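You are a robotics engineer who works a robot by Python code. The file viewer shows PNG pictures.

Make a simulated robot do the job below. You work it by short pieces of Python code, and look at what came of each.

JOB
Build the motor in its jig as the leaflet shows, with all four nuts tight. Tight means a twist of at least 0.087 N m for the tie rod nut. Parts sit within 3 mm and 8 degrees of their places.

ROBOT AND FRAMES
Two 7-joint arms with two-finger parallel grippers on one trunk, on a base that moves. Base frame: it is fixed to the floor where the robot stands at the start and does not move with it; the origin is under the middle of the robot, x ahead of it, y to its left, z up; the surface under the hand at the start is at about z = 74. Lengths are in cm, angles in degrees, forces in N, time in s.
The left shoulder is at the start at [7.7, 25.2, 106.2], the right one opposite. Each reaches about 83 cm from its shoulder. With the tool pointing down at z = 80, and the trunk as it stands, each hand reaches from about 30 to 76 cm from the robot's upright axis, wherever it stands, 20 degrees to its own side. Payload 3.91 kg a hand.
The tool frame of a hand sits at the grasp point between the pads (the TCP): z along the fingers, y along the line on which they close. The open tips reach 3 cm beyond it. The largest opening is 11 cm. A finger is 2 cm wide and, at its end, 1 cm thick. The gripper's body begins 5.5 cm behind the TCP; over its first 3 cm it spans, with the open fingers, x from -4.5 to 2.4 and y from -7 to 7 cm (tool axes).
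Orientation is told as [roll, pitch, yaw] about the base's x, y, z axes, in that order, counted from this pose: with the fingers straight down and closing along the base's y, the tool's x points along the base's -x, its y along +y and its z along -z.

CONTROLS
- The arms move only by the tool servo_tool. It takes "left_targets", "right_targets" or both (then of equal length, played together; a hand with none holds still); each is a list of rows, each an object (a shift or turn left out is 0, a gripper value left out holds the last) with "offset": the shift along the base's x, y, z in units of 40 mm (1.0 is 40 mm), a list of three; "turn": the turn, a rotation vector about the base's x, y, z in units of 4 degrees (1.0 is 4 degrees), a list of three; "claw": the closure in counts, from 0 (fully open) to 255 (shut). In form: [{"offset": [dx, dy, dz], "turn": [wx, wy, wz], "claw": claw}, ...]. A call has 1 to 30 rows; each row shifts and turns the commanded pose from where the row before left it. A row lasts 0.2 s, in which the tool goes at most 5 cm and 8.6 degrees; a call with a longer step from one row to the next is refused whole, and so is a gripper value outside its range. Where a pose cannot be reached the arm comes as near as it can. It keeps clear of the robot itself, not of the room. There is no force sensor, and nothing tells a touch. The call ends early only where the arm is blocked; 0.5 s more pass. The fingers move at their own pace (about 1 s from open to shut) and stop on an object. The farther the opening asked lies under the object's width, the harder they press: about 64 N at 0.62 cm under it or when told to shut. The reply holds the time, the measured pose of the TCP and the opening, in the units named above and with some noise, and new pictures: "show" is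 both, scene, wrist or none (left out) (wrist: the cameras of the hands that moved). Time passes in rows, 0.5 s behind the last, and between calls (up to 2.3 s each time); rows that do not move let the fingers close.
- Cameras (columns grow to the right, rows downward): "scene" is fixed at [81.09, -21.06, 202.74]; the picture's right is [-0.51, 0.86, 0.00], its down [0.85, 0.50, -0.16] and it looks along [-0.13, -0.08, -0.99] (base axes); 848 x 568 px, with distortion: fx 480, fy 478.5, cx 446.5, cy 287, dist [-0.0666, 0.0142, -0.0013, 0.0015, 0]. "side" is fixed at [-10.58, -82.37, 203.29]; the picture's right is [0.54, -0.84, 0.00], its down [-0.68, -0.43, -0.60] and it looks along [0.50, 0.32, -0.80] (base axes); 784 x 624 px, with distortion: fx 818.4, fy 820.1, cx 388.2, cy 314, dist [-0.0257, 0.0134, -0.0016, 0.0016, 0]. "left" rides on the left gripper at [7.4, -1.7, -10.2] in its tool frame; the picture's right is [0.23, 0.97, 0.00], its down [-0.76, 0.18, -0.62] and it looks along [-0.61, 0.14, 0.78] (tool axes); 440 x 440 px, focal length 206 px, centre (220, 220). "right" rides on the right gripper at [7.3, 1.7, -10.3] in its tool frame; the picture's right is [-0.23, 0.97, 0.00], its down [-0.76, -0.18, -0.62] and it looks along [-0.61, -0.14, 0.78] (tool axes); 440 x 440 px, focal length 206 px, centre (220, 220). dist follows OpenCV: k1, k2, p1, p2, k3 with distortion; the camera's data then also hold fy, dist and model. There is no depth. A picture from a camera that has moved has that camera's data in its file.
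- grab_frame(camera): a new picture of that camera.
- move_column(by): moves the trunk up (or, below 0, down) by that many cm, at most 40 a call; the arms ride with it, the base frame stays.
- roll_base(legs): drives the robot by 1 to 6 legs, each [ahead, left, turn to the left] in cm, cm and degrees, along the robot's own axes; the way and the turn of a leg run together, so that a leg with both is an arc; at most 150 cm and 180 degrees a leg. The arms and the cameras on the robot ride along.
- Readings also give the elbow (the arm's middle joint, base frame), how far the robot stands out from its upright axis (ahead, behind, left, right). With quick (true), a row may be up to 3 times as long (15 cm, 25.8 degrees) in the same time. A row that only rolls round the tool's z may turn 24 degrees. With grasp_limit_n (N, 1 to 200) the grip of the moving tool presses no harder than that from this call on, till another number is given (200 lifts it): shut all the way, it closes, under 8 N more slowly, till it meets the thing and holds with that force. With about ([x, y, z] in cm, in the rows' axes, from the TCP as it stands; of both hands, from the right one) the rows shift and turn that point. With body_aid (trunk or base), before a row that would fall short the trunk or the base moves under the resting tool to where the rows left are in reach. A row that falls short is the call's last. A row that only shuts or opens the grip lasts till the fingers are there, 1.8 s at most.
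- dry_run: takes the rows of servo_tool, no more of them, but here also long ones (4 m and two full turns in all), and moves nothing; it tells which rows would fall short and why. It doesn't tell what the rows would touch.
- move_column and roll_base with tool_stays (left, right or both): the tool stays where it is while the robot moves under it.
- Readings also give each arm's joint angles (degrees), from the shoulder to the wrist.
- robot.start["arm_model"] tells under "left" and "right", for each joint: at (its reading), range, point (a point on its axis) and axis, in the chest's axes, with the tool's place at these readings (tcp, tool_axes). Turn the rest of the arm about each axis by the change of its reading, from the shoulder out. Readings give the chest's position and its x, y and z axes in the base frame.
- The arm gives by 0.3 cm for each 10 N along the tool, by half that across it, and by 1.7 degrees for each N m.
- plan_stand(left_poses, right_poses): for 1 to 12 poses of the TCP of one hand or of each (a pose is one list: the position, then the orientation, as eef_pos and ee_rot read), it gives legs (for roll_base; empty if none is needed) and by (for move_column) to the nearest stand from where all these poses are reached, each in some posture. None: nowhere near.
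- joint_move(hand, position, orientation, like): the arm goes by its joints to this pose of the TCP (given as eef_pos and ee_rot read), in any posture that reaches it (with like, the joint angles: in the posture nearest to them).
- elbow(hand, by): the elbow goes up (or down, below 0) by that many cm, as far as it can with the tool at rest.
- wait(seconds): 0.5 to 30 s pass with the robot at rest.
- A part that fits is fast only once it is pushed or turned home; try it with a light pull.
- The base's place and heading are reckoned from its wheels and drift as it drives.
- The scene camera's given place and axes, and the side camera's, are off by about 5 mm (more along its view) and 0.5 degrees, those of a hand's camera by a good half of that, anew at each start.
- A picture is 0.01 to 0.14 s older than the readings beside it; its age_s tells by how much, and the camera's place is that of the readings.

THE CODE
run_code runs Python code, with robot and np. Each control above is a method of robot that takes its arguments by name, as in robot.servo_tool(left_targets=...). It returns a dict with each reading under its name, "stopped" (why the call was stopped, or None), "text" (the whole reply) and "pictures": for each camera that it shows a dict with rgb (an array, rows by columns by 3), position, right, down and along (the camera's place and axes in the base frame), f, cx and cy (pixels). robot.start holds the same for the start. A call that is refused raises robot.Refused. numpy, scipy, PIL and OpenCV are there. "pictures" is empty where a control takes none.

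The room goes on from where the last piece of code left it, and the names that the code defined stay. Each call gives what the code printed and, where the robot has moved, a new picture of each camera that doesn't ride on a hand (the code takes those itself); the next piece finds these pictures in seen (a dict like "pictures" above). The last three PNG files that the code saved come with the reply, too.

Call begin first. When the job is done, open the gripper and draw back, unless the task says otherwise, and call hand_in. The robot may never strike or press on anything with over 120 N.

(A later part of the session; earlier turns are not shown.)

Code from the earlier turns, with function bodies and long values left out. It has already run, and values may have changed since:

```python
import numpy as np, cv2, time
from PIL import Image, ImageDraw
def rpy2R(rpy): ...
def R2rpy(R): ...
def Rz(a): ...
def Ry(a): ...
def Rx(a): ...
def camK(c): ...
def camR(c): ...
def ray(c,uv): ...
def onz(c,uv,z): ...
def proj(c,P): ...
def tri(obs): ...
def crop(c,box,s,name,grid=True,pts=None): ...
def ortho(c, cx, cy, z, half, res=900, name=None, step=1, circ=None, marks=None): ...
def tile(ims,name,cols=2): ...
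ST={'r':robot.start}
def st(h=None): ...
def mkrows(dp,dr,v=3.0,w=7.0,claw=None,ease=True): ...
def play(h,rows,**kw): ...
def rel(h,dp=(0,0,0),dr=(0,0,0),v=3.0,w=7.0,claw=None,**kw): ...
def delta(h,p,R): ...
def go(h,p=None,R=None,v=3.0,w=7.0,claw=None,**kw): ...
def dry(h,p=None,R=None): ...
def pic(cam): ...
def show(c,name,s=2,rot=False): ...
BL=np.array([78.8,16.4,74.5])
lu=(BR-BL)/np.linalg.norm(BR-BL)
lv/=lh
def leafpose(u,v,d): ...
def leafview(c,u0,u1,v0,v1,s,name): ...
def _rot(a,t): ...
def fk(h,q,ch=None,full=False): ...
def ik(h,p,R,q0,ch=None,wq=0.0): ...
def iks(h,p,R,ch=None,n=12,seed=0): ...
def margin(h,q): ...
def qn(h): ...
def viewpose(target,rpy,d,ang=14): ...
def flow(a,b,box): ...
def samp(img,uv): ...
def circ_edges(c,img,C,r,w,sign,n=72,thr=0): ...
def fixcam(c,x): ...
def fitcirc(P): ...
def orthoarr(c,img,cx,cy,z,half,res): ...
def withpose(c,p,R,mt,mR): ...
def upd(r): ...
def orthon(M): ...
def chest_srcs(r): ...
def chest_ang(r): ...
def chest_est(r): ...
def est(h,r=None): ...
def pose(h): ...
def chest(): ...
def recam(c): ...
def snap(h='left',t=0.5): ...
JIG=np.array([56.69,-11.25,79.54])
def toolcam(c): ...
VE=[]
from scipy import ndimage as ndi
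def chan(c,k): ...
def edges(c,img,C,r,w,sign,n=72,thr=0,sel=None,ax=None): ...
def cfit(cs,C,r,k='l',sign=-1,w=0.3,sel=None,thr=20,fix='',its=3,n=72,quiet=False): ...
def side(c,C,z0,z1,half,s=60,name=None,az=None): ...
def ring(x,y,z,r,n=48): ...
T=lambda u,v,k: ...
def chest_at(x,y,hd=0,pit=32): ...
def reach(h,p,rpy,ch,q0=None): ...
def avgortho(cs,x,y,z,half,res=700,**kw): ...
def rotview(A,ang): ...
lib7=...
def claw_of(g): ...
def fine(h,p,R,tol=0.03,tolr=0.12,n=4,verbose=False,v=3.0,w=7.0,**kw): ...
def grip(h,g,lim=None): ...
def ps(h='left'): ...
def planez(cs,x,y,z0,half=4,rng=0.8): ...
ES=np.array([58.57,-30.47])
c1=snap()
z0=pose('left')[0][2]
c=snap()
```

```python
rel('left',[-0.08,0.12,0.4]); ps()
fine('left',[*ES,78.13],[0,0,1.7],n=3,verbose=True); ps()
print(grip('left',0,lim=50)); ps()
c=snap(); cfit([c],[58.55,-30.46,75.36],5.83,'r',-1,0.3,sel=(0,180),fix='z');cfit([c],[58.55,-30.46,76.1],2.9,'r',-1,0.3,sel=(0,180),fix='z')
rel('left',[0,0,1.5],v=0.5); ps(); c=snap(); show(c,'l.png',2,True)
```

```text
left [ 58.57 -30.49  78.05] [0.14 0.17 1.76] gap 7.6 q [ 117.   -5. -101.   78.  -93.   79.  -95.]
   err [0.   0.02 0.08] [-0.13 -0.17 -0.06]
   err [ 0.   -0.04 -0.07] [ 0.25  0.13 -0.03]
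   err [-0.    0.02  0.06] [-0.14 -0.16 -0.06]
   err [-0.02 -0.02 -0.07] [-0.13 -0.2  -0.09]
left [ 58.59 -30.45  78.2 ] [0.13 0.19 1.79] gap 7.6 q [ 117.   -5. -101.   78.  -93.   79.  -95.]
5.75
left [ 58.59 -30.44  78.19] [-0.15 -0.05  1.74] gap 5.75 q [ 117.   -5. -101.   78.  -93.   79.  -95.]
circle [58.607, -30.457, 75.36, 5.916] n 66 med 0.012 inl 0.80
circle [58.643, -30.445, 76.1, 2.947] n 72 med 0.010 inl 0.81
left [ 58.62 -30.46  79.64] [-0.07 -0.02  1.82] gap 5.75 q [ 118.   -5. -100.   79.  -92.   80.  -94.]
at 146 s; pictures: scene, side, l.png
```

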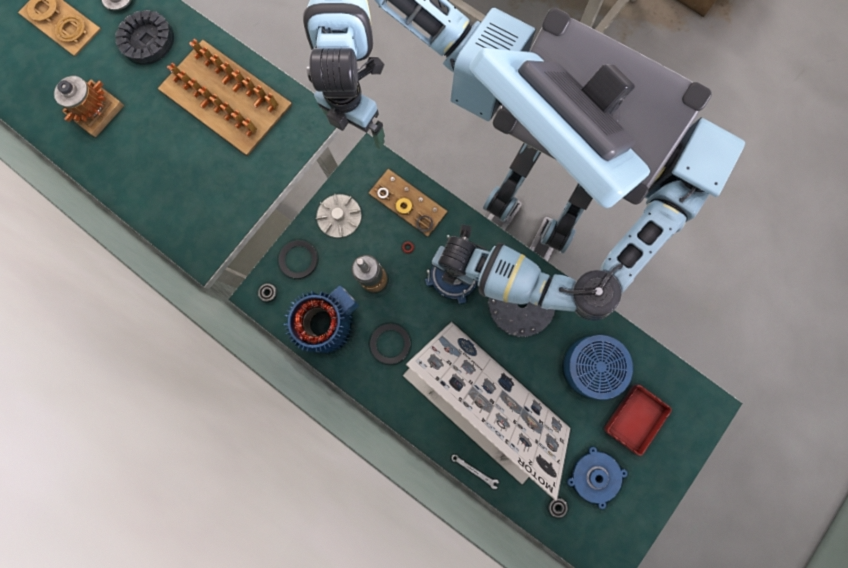

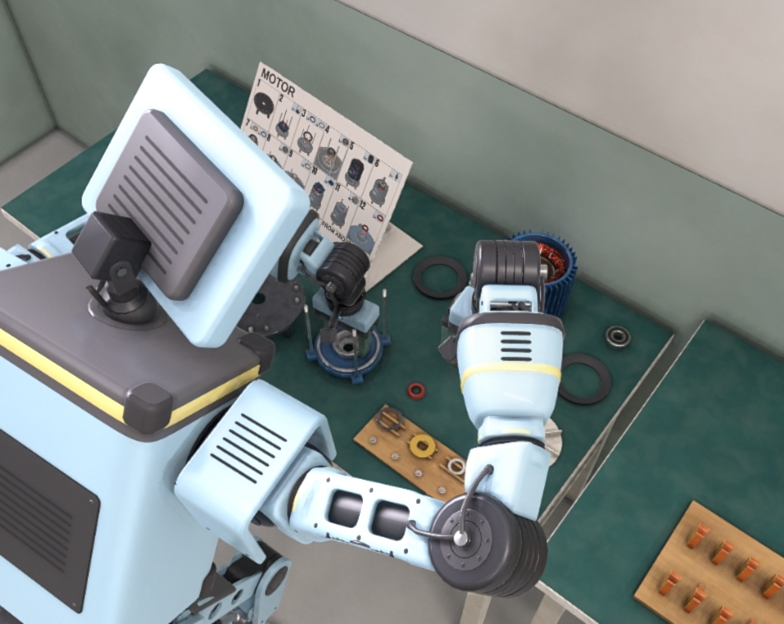

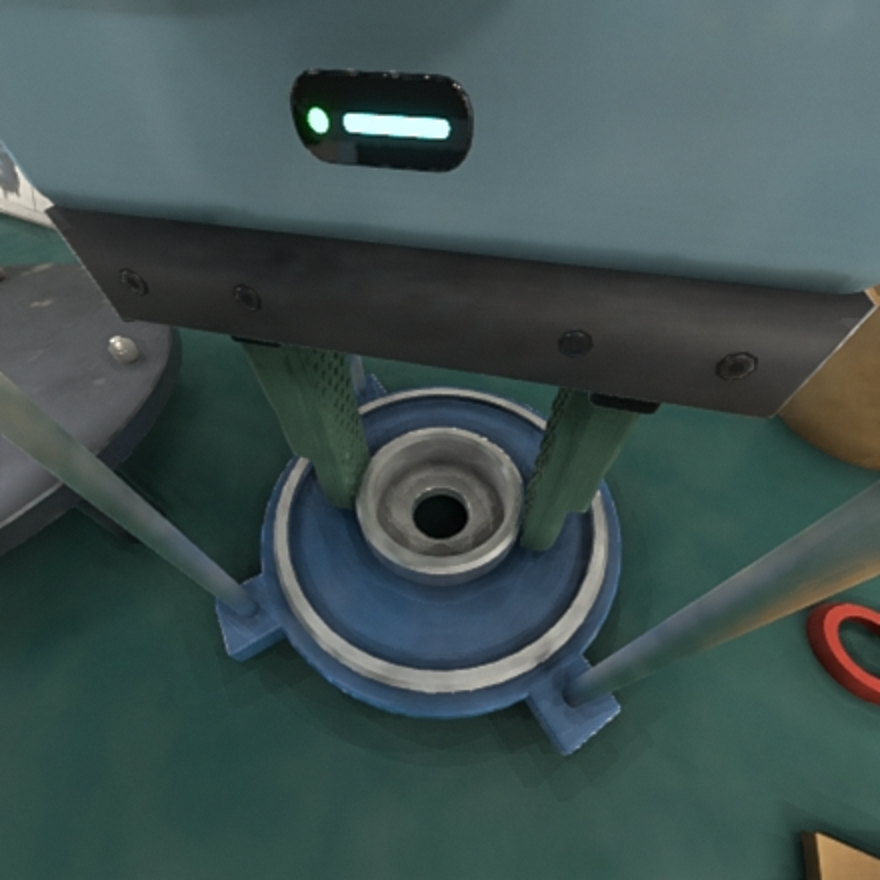

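```python
rel('left',[0,0,7.5],v=1.5)
go('left',[JIG[0],JIG[1],87],[0,0,-6.0],v=2.0)
fine('left',[JIG[0],JIG[1],85.2],[0,0,-5.95],v=0.6,n=2); ps()
c=snap(); z=pose('left')[0][2]-78.19
a=cfit([c],[JIG[0],JIG[1],75.36+z],5.9,'r',-1,0.3,fix='z'); b=cfit([c],[JIG[0],JIG[1],76.1+z],2.93,'r',-1,0.3,fix='z')
j=cfit([c],JIG,8.85,'g-r',1,0.3,sel=(0,90),fix='zr'); 
show(c,'l.png',2,True)
def rot_ortho(c,x,y,z,half,ang,res=900,name=None,gain=1.5):
    I=Image.fromarray(np.clip(np.array(ortho(c,x,y,z,half,res,step=0),float)*gain,0,255).astype(np.uint8)).rotate(-ang,Image.BICUBIC); D=ImageDraw.Draw(I); s=res/2/half; m=res/2
    D.line([(m,0),(m,res)],fill=(255,0,255)); D.line([(0,m),(res,m)],fill=(255,0,255))
    for k in range(-int(half),int(half)+1):
        D.line([(m+s*k,m-5),(m+s*k,m+5)],fill=(255,255,0)); D.line([(m-5,m+s*k),(m+5,m+s*k)],fill=(255,255,0))
    if name: I.save(name)
    return I
rot_ortho(c,JIG[0],JIG[1],75.0+z,10,39,1000,'o.png')
```

```text
left [ 56.7  -11.24  85.21] [ 0.07 -0.36 -6.31] gap 5.75 q [ 126.   29.  -98.  113.  -90.   83. -103.]
circle [56.749, -11.236, 82.378, 5.929] n 65 med 0.010 inl 0.94
circle [56.768, -11.24, 83.118, 2.952] n 72 med 0.006 inl 0.82
circle [56.642, -11.234, 79.54, 8.85] n 33 med 0.011 inl 0.88
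at 153 s; pictures: scene, side, l.png, o.png
```

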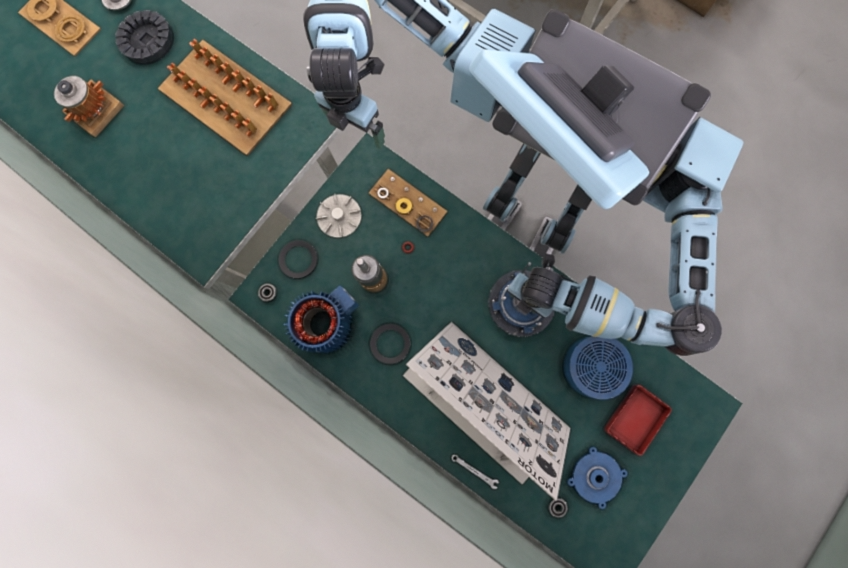

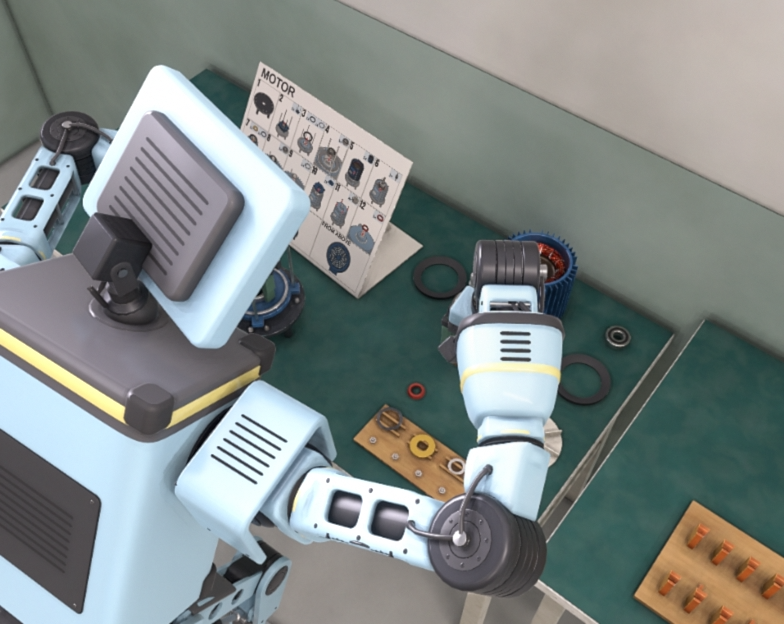

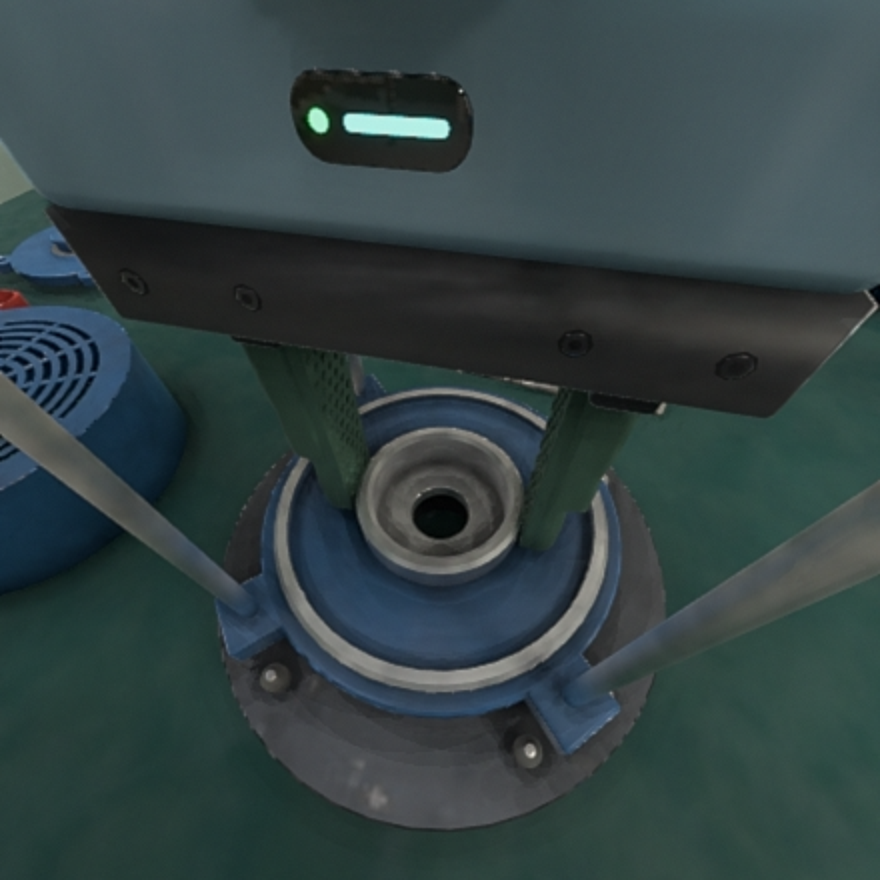

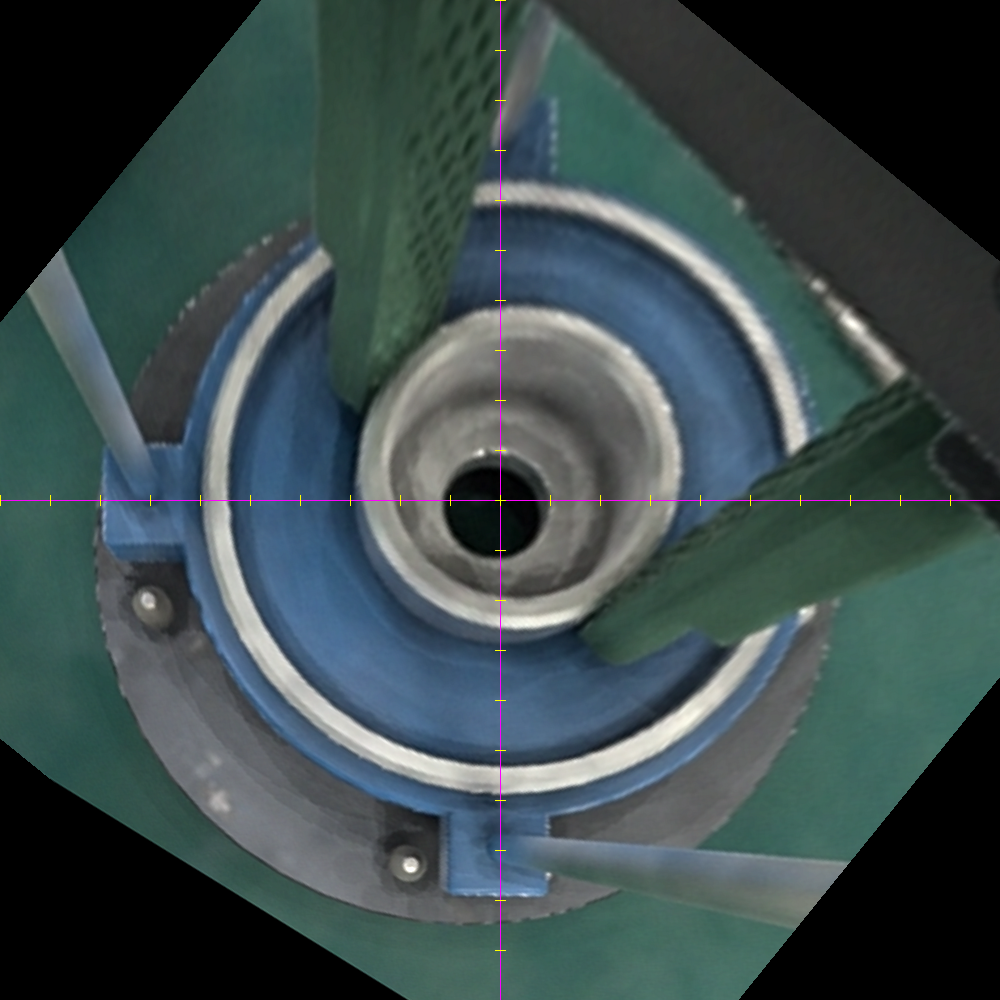

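```python
lib8 = r'''
def descend(h,zmin,step=0.2,lagmax=0.25,xy=None,R=None,gain=0.5,verbose=True,lag0=0.0,**kw):
    """step down until the hand lags its command by lagmax (3 N per mm) or zmin is commanded; returns (z, lag)"""
    p,_=pose(h); zc=p[2]-lag0; out=[]; lag=lag0
    while zc>zmin+1e-6:
        d=min(step,zc-zmin); dp=np.array([0,0,-d]); dr=np.zeros(3)
        if lag<0.13:
            if xy is not None: dp[:2]=np.clip(gain*(np.array(xy)[:2]-p[:2]),-0.1,0.1)
            if R is not None: dr=np.clip(gain*delta(h,None,R)[1],-0.3,0.3)
        r=rel(h,dp,dr,**kw); zc-=d; p,Rm=pose(h); lag=p[2]-zc; out.append('%.2f(%.2f|%.2f,%.2f)'%(p[2],lag,p[0],p[1]))
        if lag>lagmax or r['stopped']: break
    if verbose: print(' '.join(out[-14:]))
    return p[2],lag
'''
open('lib8.py','w').write(lib8); exec(lib8)
rel('left',[-0.1,0,0],[0,0.2,0.35]); ps()
z,lag=descend('left',83.2,0.2,0.3,xy=[56.62,-11.24]); ps()
c=snap(); dz=z-78.19; cfit([c],[JIG[0],JIG[1],75.36+dz],5.9,'r',-1,0.3,fix='z'); rot_ortho(c,JIG[0],JIG[1],75.0+dz,10,39,800,'o.png')
```

```text
left [ 56.64 -11.25  85.21] [ 0.07 -0.35 -6.21] gap 5.75 q [ 126.   29.  -98.  113.  -90.   83. -103.]
85.02(0.01|56.60,-11.34) 84.72(-0.09|56.58,-11.23) 84.53(-0.07|56.56,-11.19) 84.47(0.06|56.67,-11.28) 84.28(0.07|56.65,-11.27) 84.04(0.03|56.67,-11.25) 83.79(-0.01|56.61,-11.22) 83.67(0.07|56.59,-11.21) 83.74(0.33|56.64,-11.27)
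left [ 56.64 -11.27  83.74] [-0.21 -0.35 -5.83] gap 5.75 q [ 124.   29.  -99.  113.  -92.   82. -103.]
circle [56.64, -11.239, 80.909, 5.885] n 65 med 0.010 inl 0.94
at 158 s; pictures: scene, side, o.png
```

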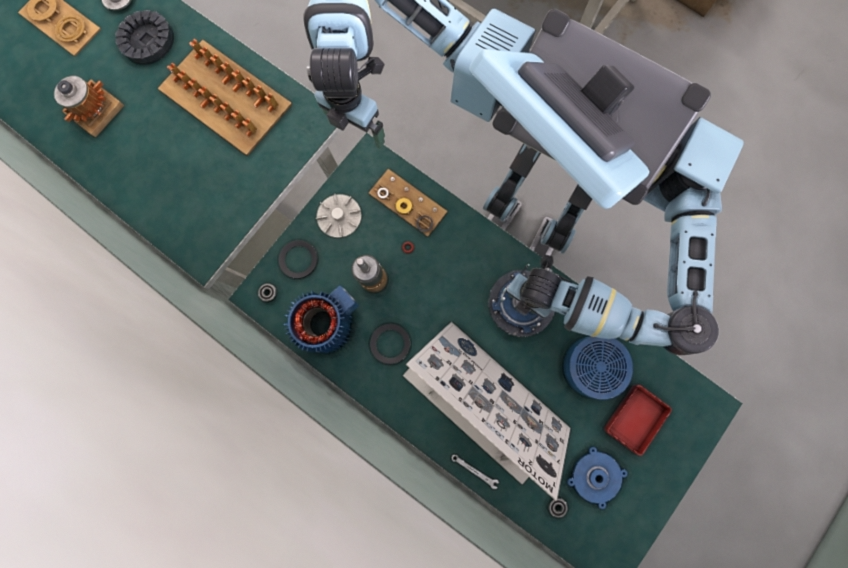

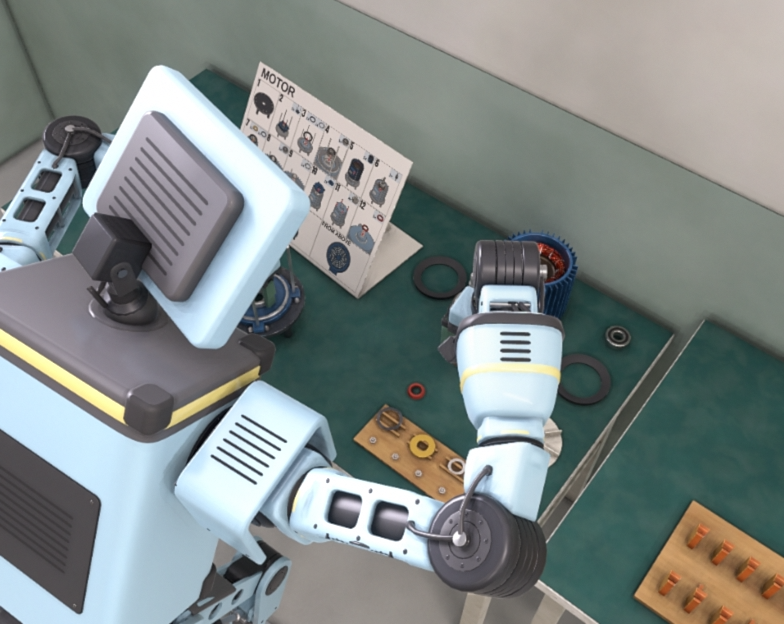

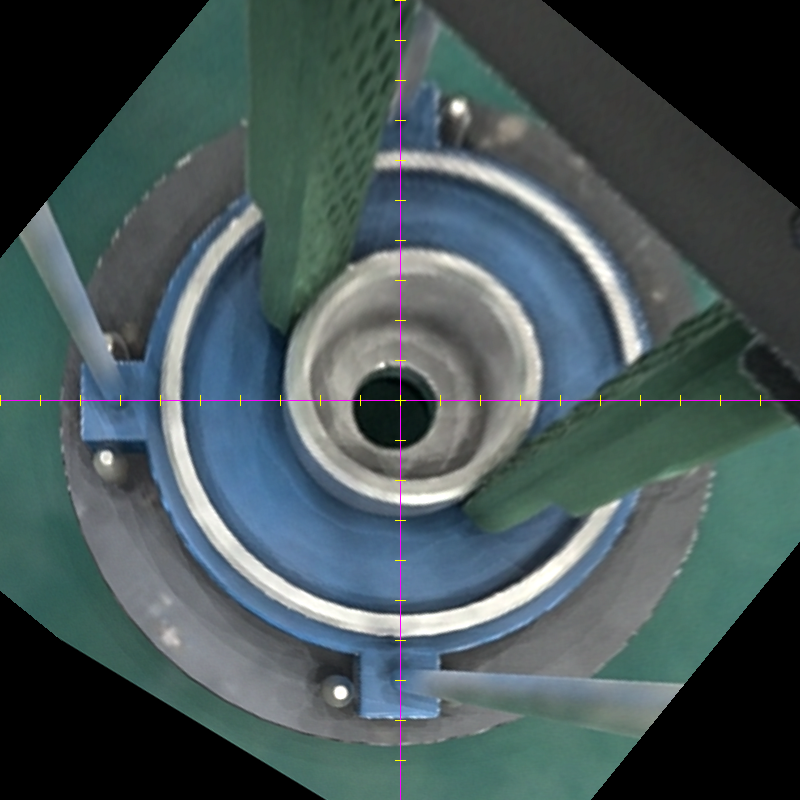

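```python
rel('left',[0,0,0.2]); grip('left',7.4)
go('left',[56.66,-11.25,87],[0,0,-6],v=1); VJ=[snap()]
go('left',[56.66,-11.25,93],[0,0,-6],v=2); VJ.append(snap())
go('left',[56.66,-11.25,102],[0,0,-6],v=2); VJ.append(snap())
go('left',[56.66,-11.25,102],[0,0,84]); VJ.append(snap())
go('left',[56.66,-11.25,102],[0,0,174]); VJ.append(snap())
go('left',[56.66,-11.25,102],[0,0,84]);go('left',[56.66,-11.25,102],[0,0,0])
for args in [(80.88,5.88,'r',-1,0.3,(60,180)),(80.88,5.37,'r',1,0.25,(0,100)),(81.6,2.92,'r',-1,0.3,(60,180)),(81.6,2.38,'r',1,0.25,(0,80)),(80.05,1.06,'r',1,0.25,(0,80))]:
    cfit(VJ,[56.66,-11.25,args[0]],args[1],args[2],args[3],args[4],sel=args[5])
tile([ortho(VJ[0],56.66,-11.25,80.3,4,700),ortho(VJ[2],56.66,-11.25,80.5,10,700)],'t.png')
```

```text
circle [56.663, -11.305, 80.871, 5.868] n 236 med 0.034 inl 0.65
circle [56.643, -11.27, 80.927, 5.397] n 200 med 0.026 inl 0.81
circle [56.657, -11.292, 81.606, 2.917] n 240 med 0.030 inl 0.71
circle [56.706, -11.268, 81.482, 2.402] n 160 med 0.028 inl 0.70
circle [56.659, -11.268, 79.971, 1.047] n 160 med 0.022 inl 0.93
at 179 s; pictures: scene, side, t.png
```

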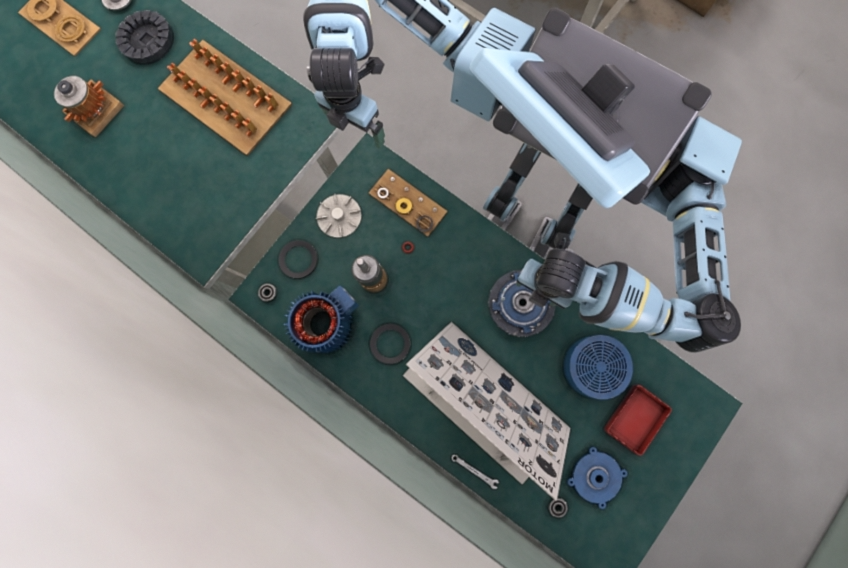

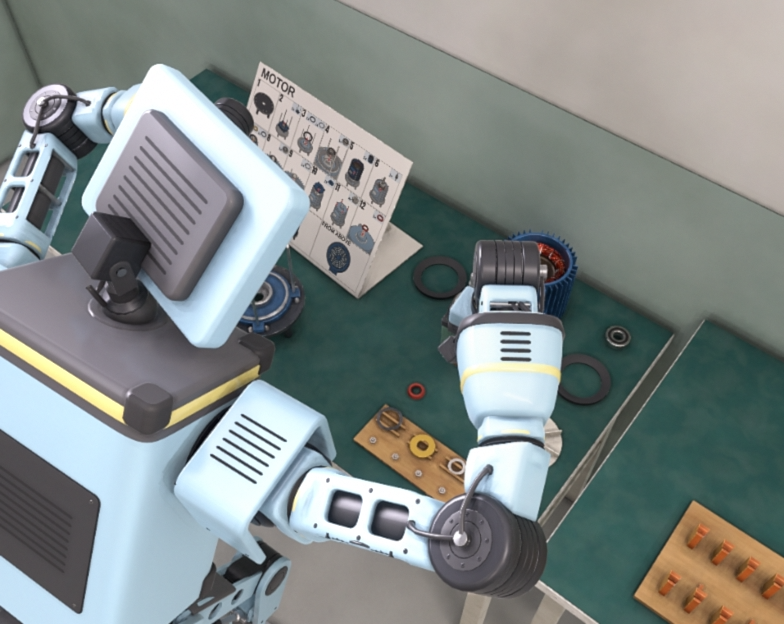

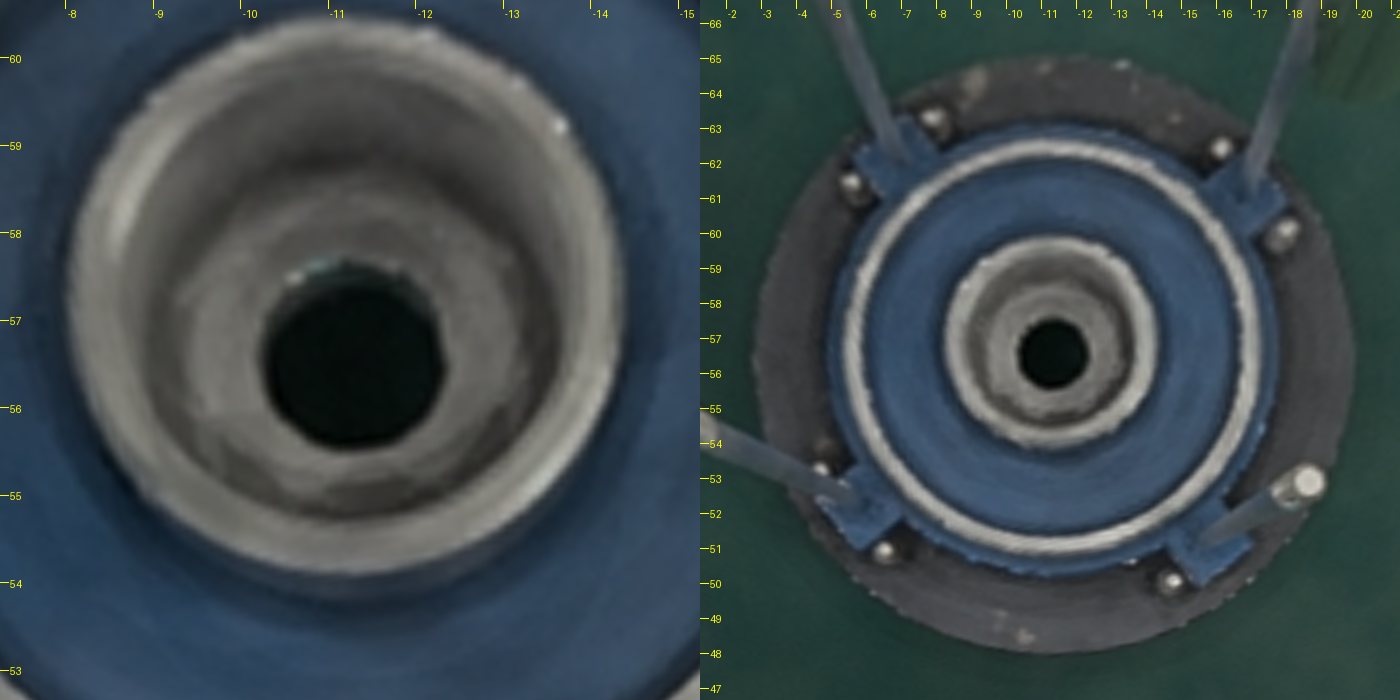

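```python
lib9 = r'''
OBS={'rotor':(71.5,-48.5,3.8,91.),'shaft':(71.5,-48.5,1.2,97.),'stator':(88.5,-54,8,88.5),'box':(81,-53,4,86),'motor':(56.66,-11.28,7.5,95.3),'cover':(61,14,8.5,81),'other':(80,-160,8,95)}
def obs_pts():
    P={}
    for k,(x,y,r,zt) in OBS.items():
        P[k]=np.vstack([ring(x,y,z,r,20) for z in np.arange(zt,74,-3)]+[ring(x,y,zt,r/2,8),[[x,y,zt]]])
    P['leaflet']=np.array([BL+lu*u+lv*v for u in np.arange(0,43.5,2.5) for v in np.arange(0,30.6,2.5)])
    return P
def segd(P,a,b):
    d=b-a; t=np.clip((P-a)@d/(d@d),0,1); return np.linalg.norm(P-a-t[:,None]*d,axis=1)
def clear(h,q=None,ch=None,quiet=False):
    p,R,pts=fk(h,qn(h) if q is None else q,ch,True); sg=1 if h=='left' else -1
    caps={'upper':(pts[1],pts[3],5.5),'fore':(pts[3],pts[5],6.5),'wrist':(pts[5],p-R[:,2]*12,5.0),'body':(p+R@[0,-4.5,-8],p+R@[0,4.5,-8],3.6),'cam':(p+R@[3,0,-13],p+R@[7.8,-1.8*sg,-10.8],2.0)}
    out=[]
    for k,P in obs_pts().items():
        for n,(a,b,r) in caps.items(): out.append((round(float(segd(P,a,b).min()-r),1),n,k))
    out.sort()
    if not quiet: print('   clear',out[:3])
    return out[0][0]
def check(h,p,rpy,ch=None):
    q,e=ik(h,np.array(p,float),rpy,qn(h),ch,wq=0.002); print(np.array(p),rpy,q.round(),'err %.2f'%e,end=''); clear(h,q,ch); return q
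def drive(x,y,hd=0.0,**kw):
    b=ST['r']['robot x, y, heading']; h0=chest_ang(ST['r'])[2]; d=Rz(-h0)@np.array([x-b[0],y-b[1],0])
    r=upd(robot.roll_base(legs=[[float(d[0]),float(d[1]),float(hd-h0) if abs(hd-h0)>1 else 0.0]],**kw)); print('base',r['robot x, y, heading']); return r
'''
open('lib9.py','w').write(lib9); exec(lib9)
ch=chest_at(20,-78)
for p in [(78,-71,77),(78,-71,90),(90,-73,77),(88,-73,90),(61,-67,90),(88,-54,100)]: check('left',p,[0,0,0],ch)
ch=chest_at(10,-60)
for p in [(51,-46,78),(50,-60,78),(45,-46,78),(52,-53,88)]: check('left',p,[0,0,0],ch)
go('left',[54,-11,105],[0,0,0])
drive(10,-60); ps()
```

```text
[ 78 -71  77] [0, 0, 0] [ 114.   16.  -97.   73.  -94.   79. -121.] err 0.00   clear [(1.4, 'fore', 'shaft'), (3.6, 'fore', 'rotor'), (4.8, 'body', 'stator')]
[ 78 -71  90] [0, 0, 0] [ 126.   17.  -92.   77.  -86.   90. -120.] err 0.00   clear [(7.1, 'fore', 'shaft'), (9.1, 'body', 'stator'), (10.4, 'upper', 'shaft')]
[ 90 -73  77] [0, 0, 0] [ 113.  -12.  -93.   11.  -91.   79. -157.] err 2.05   clear [(2.3, 'body', 'stator'), (5.4, 'wrist', 'stator'), (6.3, 'fore', 'stator')]
[ 88 -73  90] [0, 0, 0] [ 125.   -8.  -93.   21.  -86.   91. -151.] err 0.02   clear [(7.9, 'body', 'stator'), (11.9, 'fore', 'shaft'), (12.4, 'wrist', 'stator')]
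[ 61 -67  90] [0, 0, 0] [126.  35. -90. 121. -86.  90. -93.] err 0.00   clear [(10.4, 'fore', 'shaft'), (11.8, 'body', 'rotor'), (12.7, 'body', 'shaft')]
[ 88 -54 100] [0, 0, 0] [ 134.   19.  -91.   41.  -85.  100. -157.] err 0.00   clear [(11.7, 'fore', 'shaft'), (14.6, 'upper', 'shaft'), (15.1, 'cam', 'shaft')]
[ 51 -46  78] [0, 0, 0] [ 113.   39.  -98.  121. -103.   82.  -97.] err 0.00   clear [(2.3, 'fore', 'motor'), (3.3, 'upper', 'motor'), (11.4, 'fore', 'rotor')]
[ 50 -60  78] [0, 0, 0] [ 114.   15.  -99.  108. -101.   82.  -85.] err 0.00   clear [(7.1, 'fore', 'motor'), (8.1, 'upper', 'motor'), (12.8, 'fore', 'rotor')]
[ 45 -46  78] [0, 0, 0] [ 112.   41.  -99.  132. -107.   84.  -87.] err 0.00   clear [(2.0, 'fore', 'motor'), (3.0, 'upper', 'motor'), (17.1, 'fore', 'rotor')]
[ 52 -53  88] [0, 0, 0] [124.  27. -92. 116. -89.  88. -92.] err 0.00   clear [(7.6, 'fore', 'motor'), (8.6, 'upper', 'motor'), (12.9, 'body', 'rotor')]
base [9.23, -61.58, 0.2]
left [ 50.82 -52.46 104.99] [-0.09  0.01  0.21] gap 7.44 q [141.  29. -81. 110. -68. 101. -96.]
at 184 s; pictures: scene, side
```

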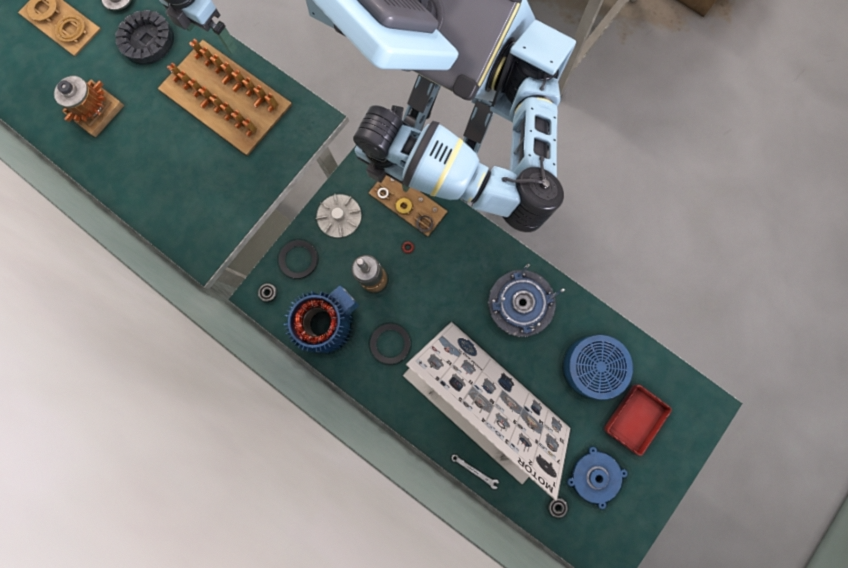

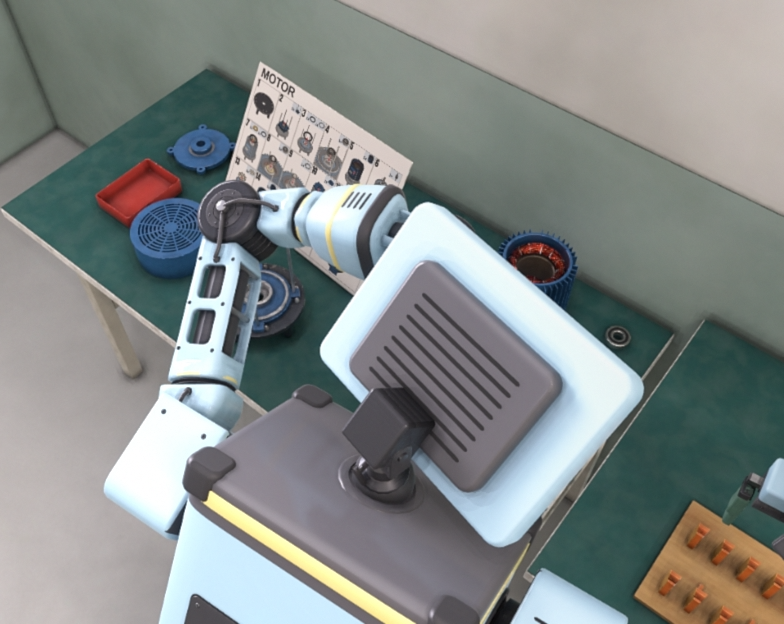

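```python
grip('left',11)
VB=[]
for p,rpy in [([53,-53,88],[0,0,0]),([47,-53,86],[0,-30,0]),([52,-47,85],[0,0,0]),([50,-50,86],[0,0,-60]),([51,-58,86],[0,0,0]),([50,-56,86],[0,0,80])]:
    go('left',p,rpy); VB.append(snap()); clear('left')
go('left',[52,-55,92],[0,0,0])
ortho(VB[0],48,-53,76,12,1300,'o.png'); show(VB[1],'l.png',2.5,True)
```

```text
clear [(8.1, 'fore', 'motor'), (9.1, 'upper', 'motor'), (11.9, 'body', 'rotor')]
   clear [(8.1, 'fore', 'motor'), (9.1, 'upper', 'motor'), (21.2, 'body', 'rotor')]
   clear [(6.5, 'fore', 'motor'), (7.5, 'upper', 'motor'), (12.1, 'wrist', 'rotor')]
   clear [(7.0, 'fore', 'motor'), (8.0, 'upper', 'motor'), (10.6, 'body', 'rotor')]
   clear [(9.5, 'fore', 'motor'), (10.5, 'upper', 'motor'), (14.0, 'body', 'rotor')]
   clear [(8.8, 'fore', 'motor'), (9.8, 'upper', 'motor'), (11.8, 'body', 'rotor')]
at 204 s; pictures: scene, side, o.png, l.png
```

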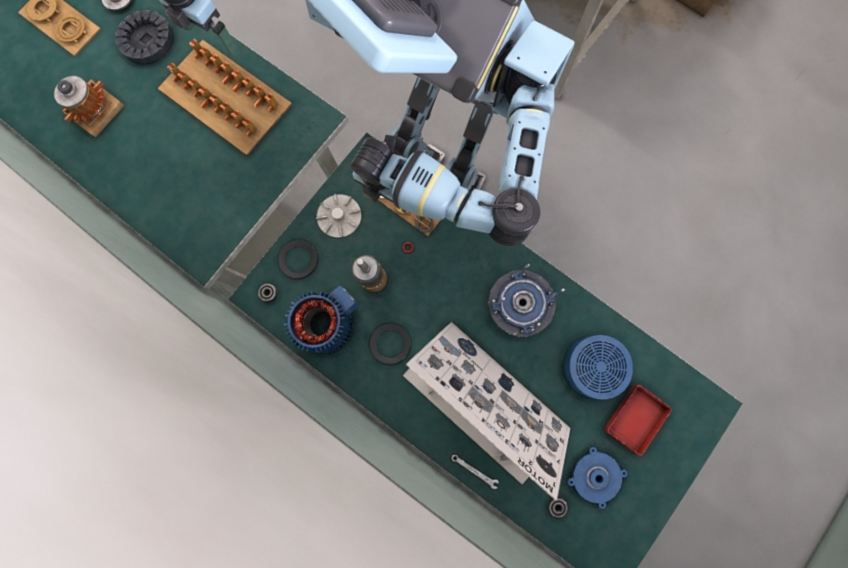

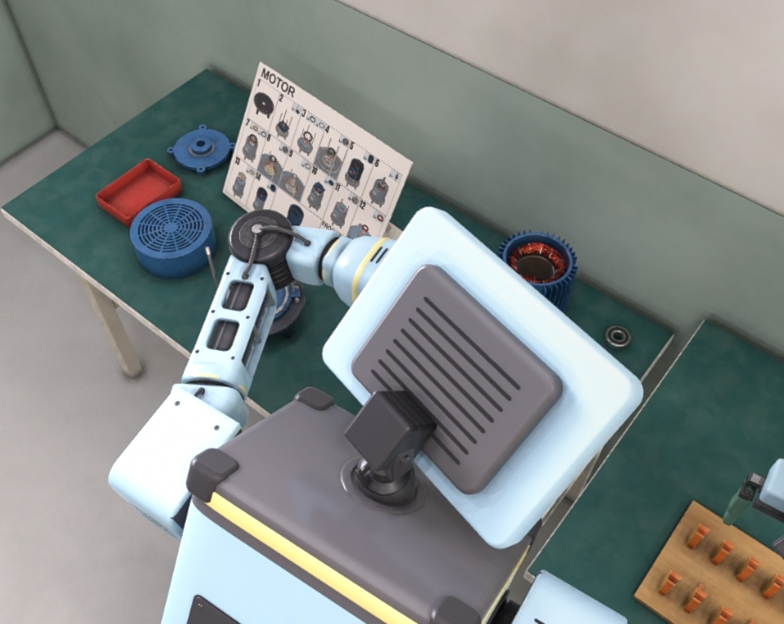

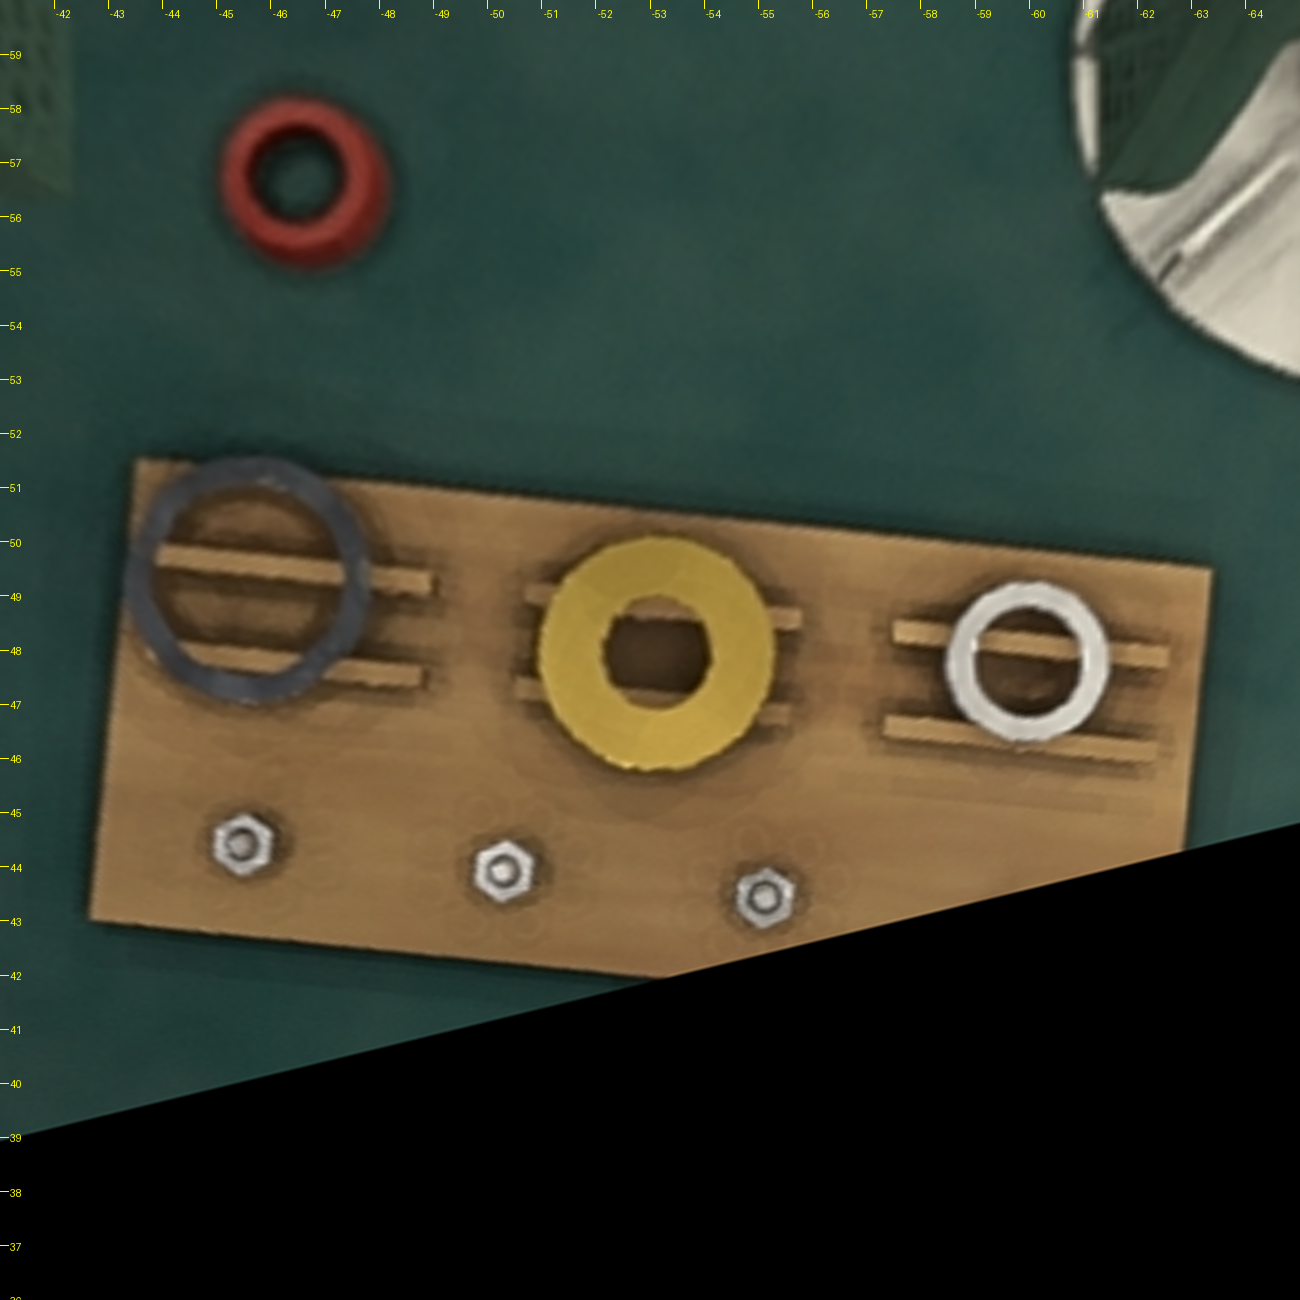

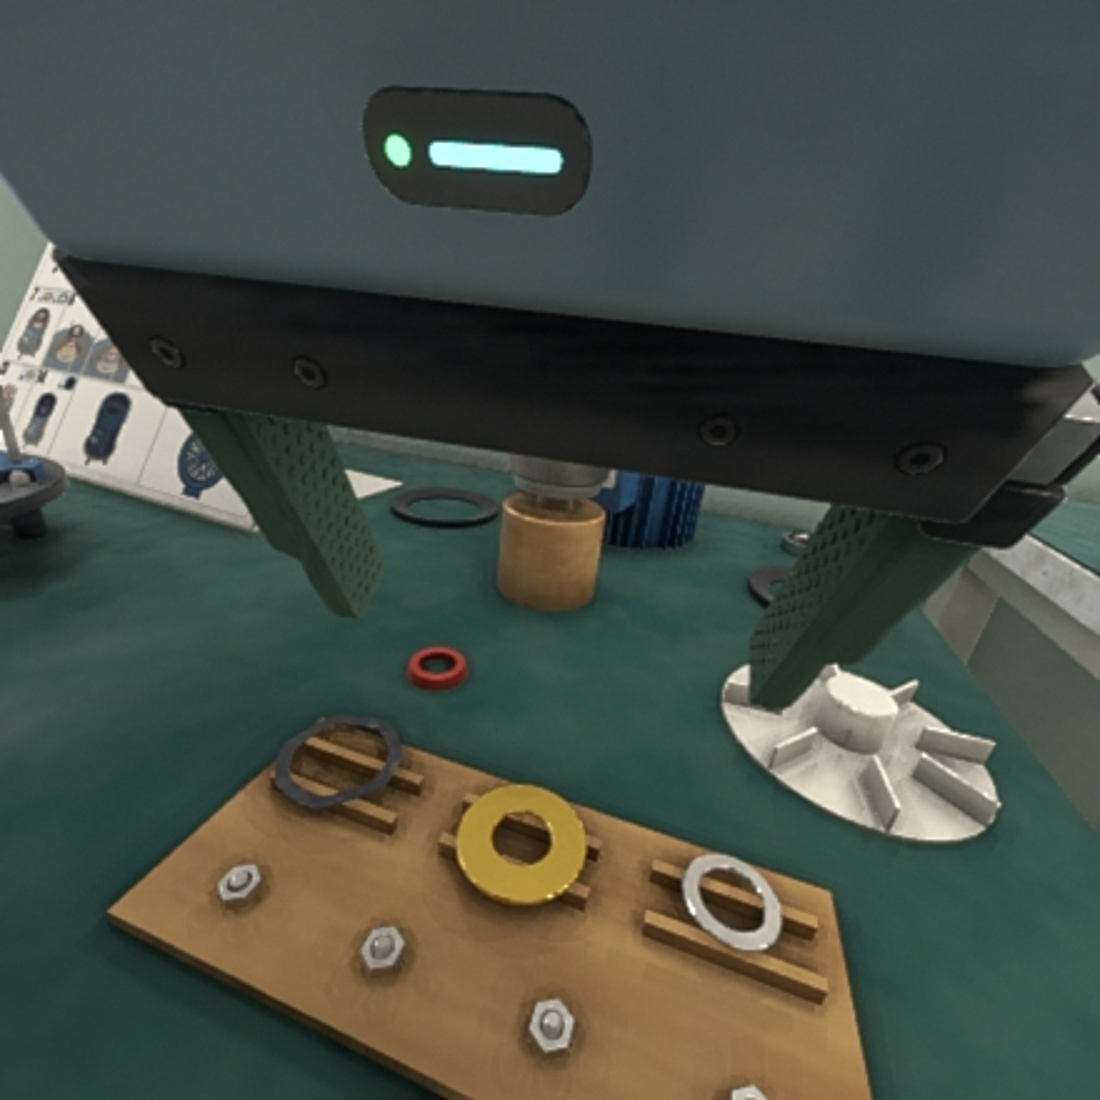

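```python
print('wave'); cfit(VB,[49.3,-45.6,76],2.27,'r-b',1,0.3,sel=(0,180)); cfit(VB,[49.3,-45.6,76],1.8,'r-b',-1,0.3)
print('yellow'); cfit(VB,[47.9,-53.1,76],2.17,lambda im:im[...,1]-im[...,2],-1,0.3,sel=(70,180)); cfit(VB,[47.9,-53.1,76],1.03,lambda im:im[...,1]-im[...,2],1,0.3,sel=(0,100))
print('white'); cfit(VB,[47.8,-60,76],1.5,'b',-1,0.3,sel=(70,180)); cfit(VB,[47.8,-60,76],1.0,'b',1,0.25,sel=(0,100))
print('red'); cfit(VB,[58.3,-45.8,74.6],1.47,'r-g',-1,0.5,sel=(90,180)); cfit(VB,[58.3,-45.8,74.],1.52,'r-g',-1,0.5,sel=(0,80));cfit(VB,[58.3,-45.8,74.6],.9,'r-g',1,0.3,sel=(0,80))
ims=[ortho(c,48,-53,75.6,10,660,step=2) for c in (VB[1],VB[2],VB[3],VB[5])]; tile(ims,'t.png')
```

```text
wave
circle [49.372, -45.377, 75.484, 2.315] n 316 med 0.038 inl 0.61
circle [49.372, -45.364, 75.501, 1.787] n 430 med 0.035 inl 0.67
yellow
circle [47.969, -53.087, 75.549, 2.223] n 264 med 0.028 inl 0.77
circle [47.969, -53.081, 75.565, 1.012] n 240 med 0.030 inl 0.79
white
circle [47.812, -60.071, 75.613, 1.497] n 264 med 0.028 inl 0.77
circle [47.813, -60.068, 75.632, 1.035] n 240 med 0.025 inl 0.78
red
circle [57.42, -45.983, 74.648, 1.497] n 185 med 0.024 inl 0.76
circle [57.476, -45.969, 73.981, 1.583] n 169 med 0.022 inl 0.72
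circle [57.429, -45.956, 74.628, 0.924] n 163 med 0.022 inl 0.82
at 204 s; pictures: t.png
```

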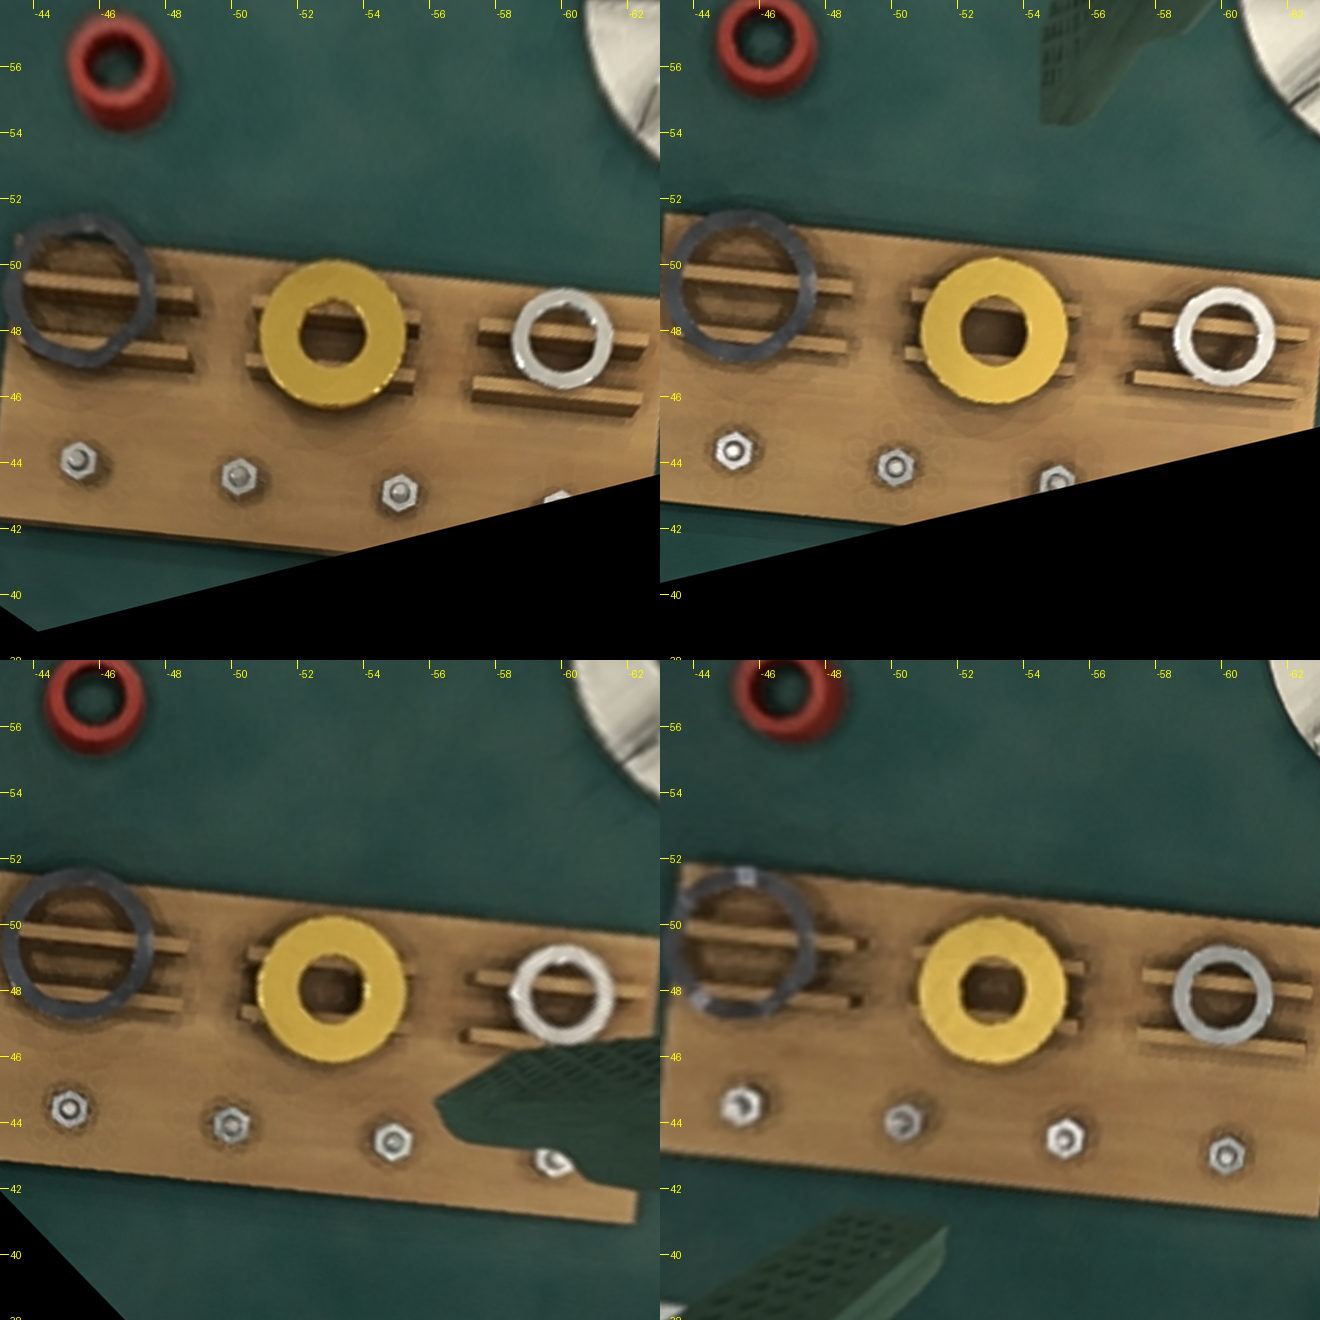

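```python
go('left',[52,-55,102],[0,0,0])
drive(21,-80); ps()
VR=[]
for p,rpy in [([72,-68,92],[0,-15,0]),([82,-71,88],[0,0,0]),([84,-70,88],[0,-20,0])]:
    check('left',p,rpy)
    go('left',p,rpy); VR.append(snap()); clear('left')
ortho(VR[1],82,-71,74.5,11,900,'o.png'); tile([show(VR[0],None,1.5,True),show(VR[2],None,1.5,True)],'l.png')
```

```text
STOPPED: stopped in leg 1: the robot was blocked (the scanner: something stands in the base's way); the commanded pose is now the measured one
  >> stopped in leg 1: the robot was blocked (the scanner: something stands in the base's way); the commanded pose is now the measured one
base [14.63, -69.69, 0.1]
left [ 57.45 -62.91 102.  ] [-0.06  0.21  0.23] gap 10.95 q [138.  25. -81. 107. -71. 100. -95.]
[ 72 -68  92] [0, -15, 0] [ 132.   13.  -94.   85.  -96.   84. -108.] err 0.00   clear [(10.6, 'body', 'shaft'), (10.7, 'body', 'rotor'), (10.7, 'fore', 'shaft')]
   clear [(10.4, 'fore', 'shaft'), (10.5, 'body', 'shaft'), (10.6, 'body', 'rotor')]
[ 82 -71  88] [0, 0, 0] [ 123.  -19.  -90.   11.  -90.   89. -151.] err 1.21   clear [(6.1, 'body', 'stator'), (9.8, 'body', 'box'), (10.4, 'wrist', 'stator')]
  >> left hand out of reach, approached as far as the arm can: row 5 (row 5: the arm is stretched; short by 1.5 cm and 2.0 degrees)
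   clear [(6.8, 'body', 'stator'), (10.4, 'body', 'box'), (10.6, 'fore', 'shaft')]
[ 84 -70  88] [0, -20, 0] [ 124.   -3.  -94.   46. -102.   75. -129.] err 0.00   clear [(5.4, 'body', 'stator'), (7.5, 'fore', 'shaft'), (9.2, 'body', 'box')]
   clear [(5.5, 'body', 'stator'), (7.6, 'fore', 'shaft'), (9.2, 'body', 'box')]
at 217 s; pictures: scene, side, o.png, l.png
```

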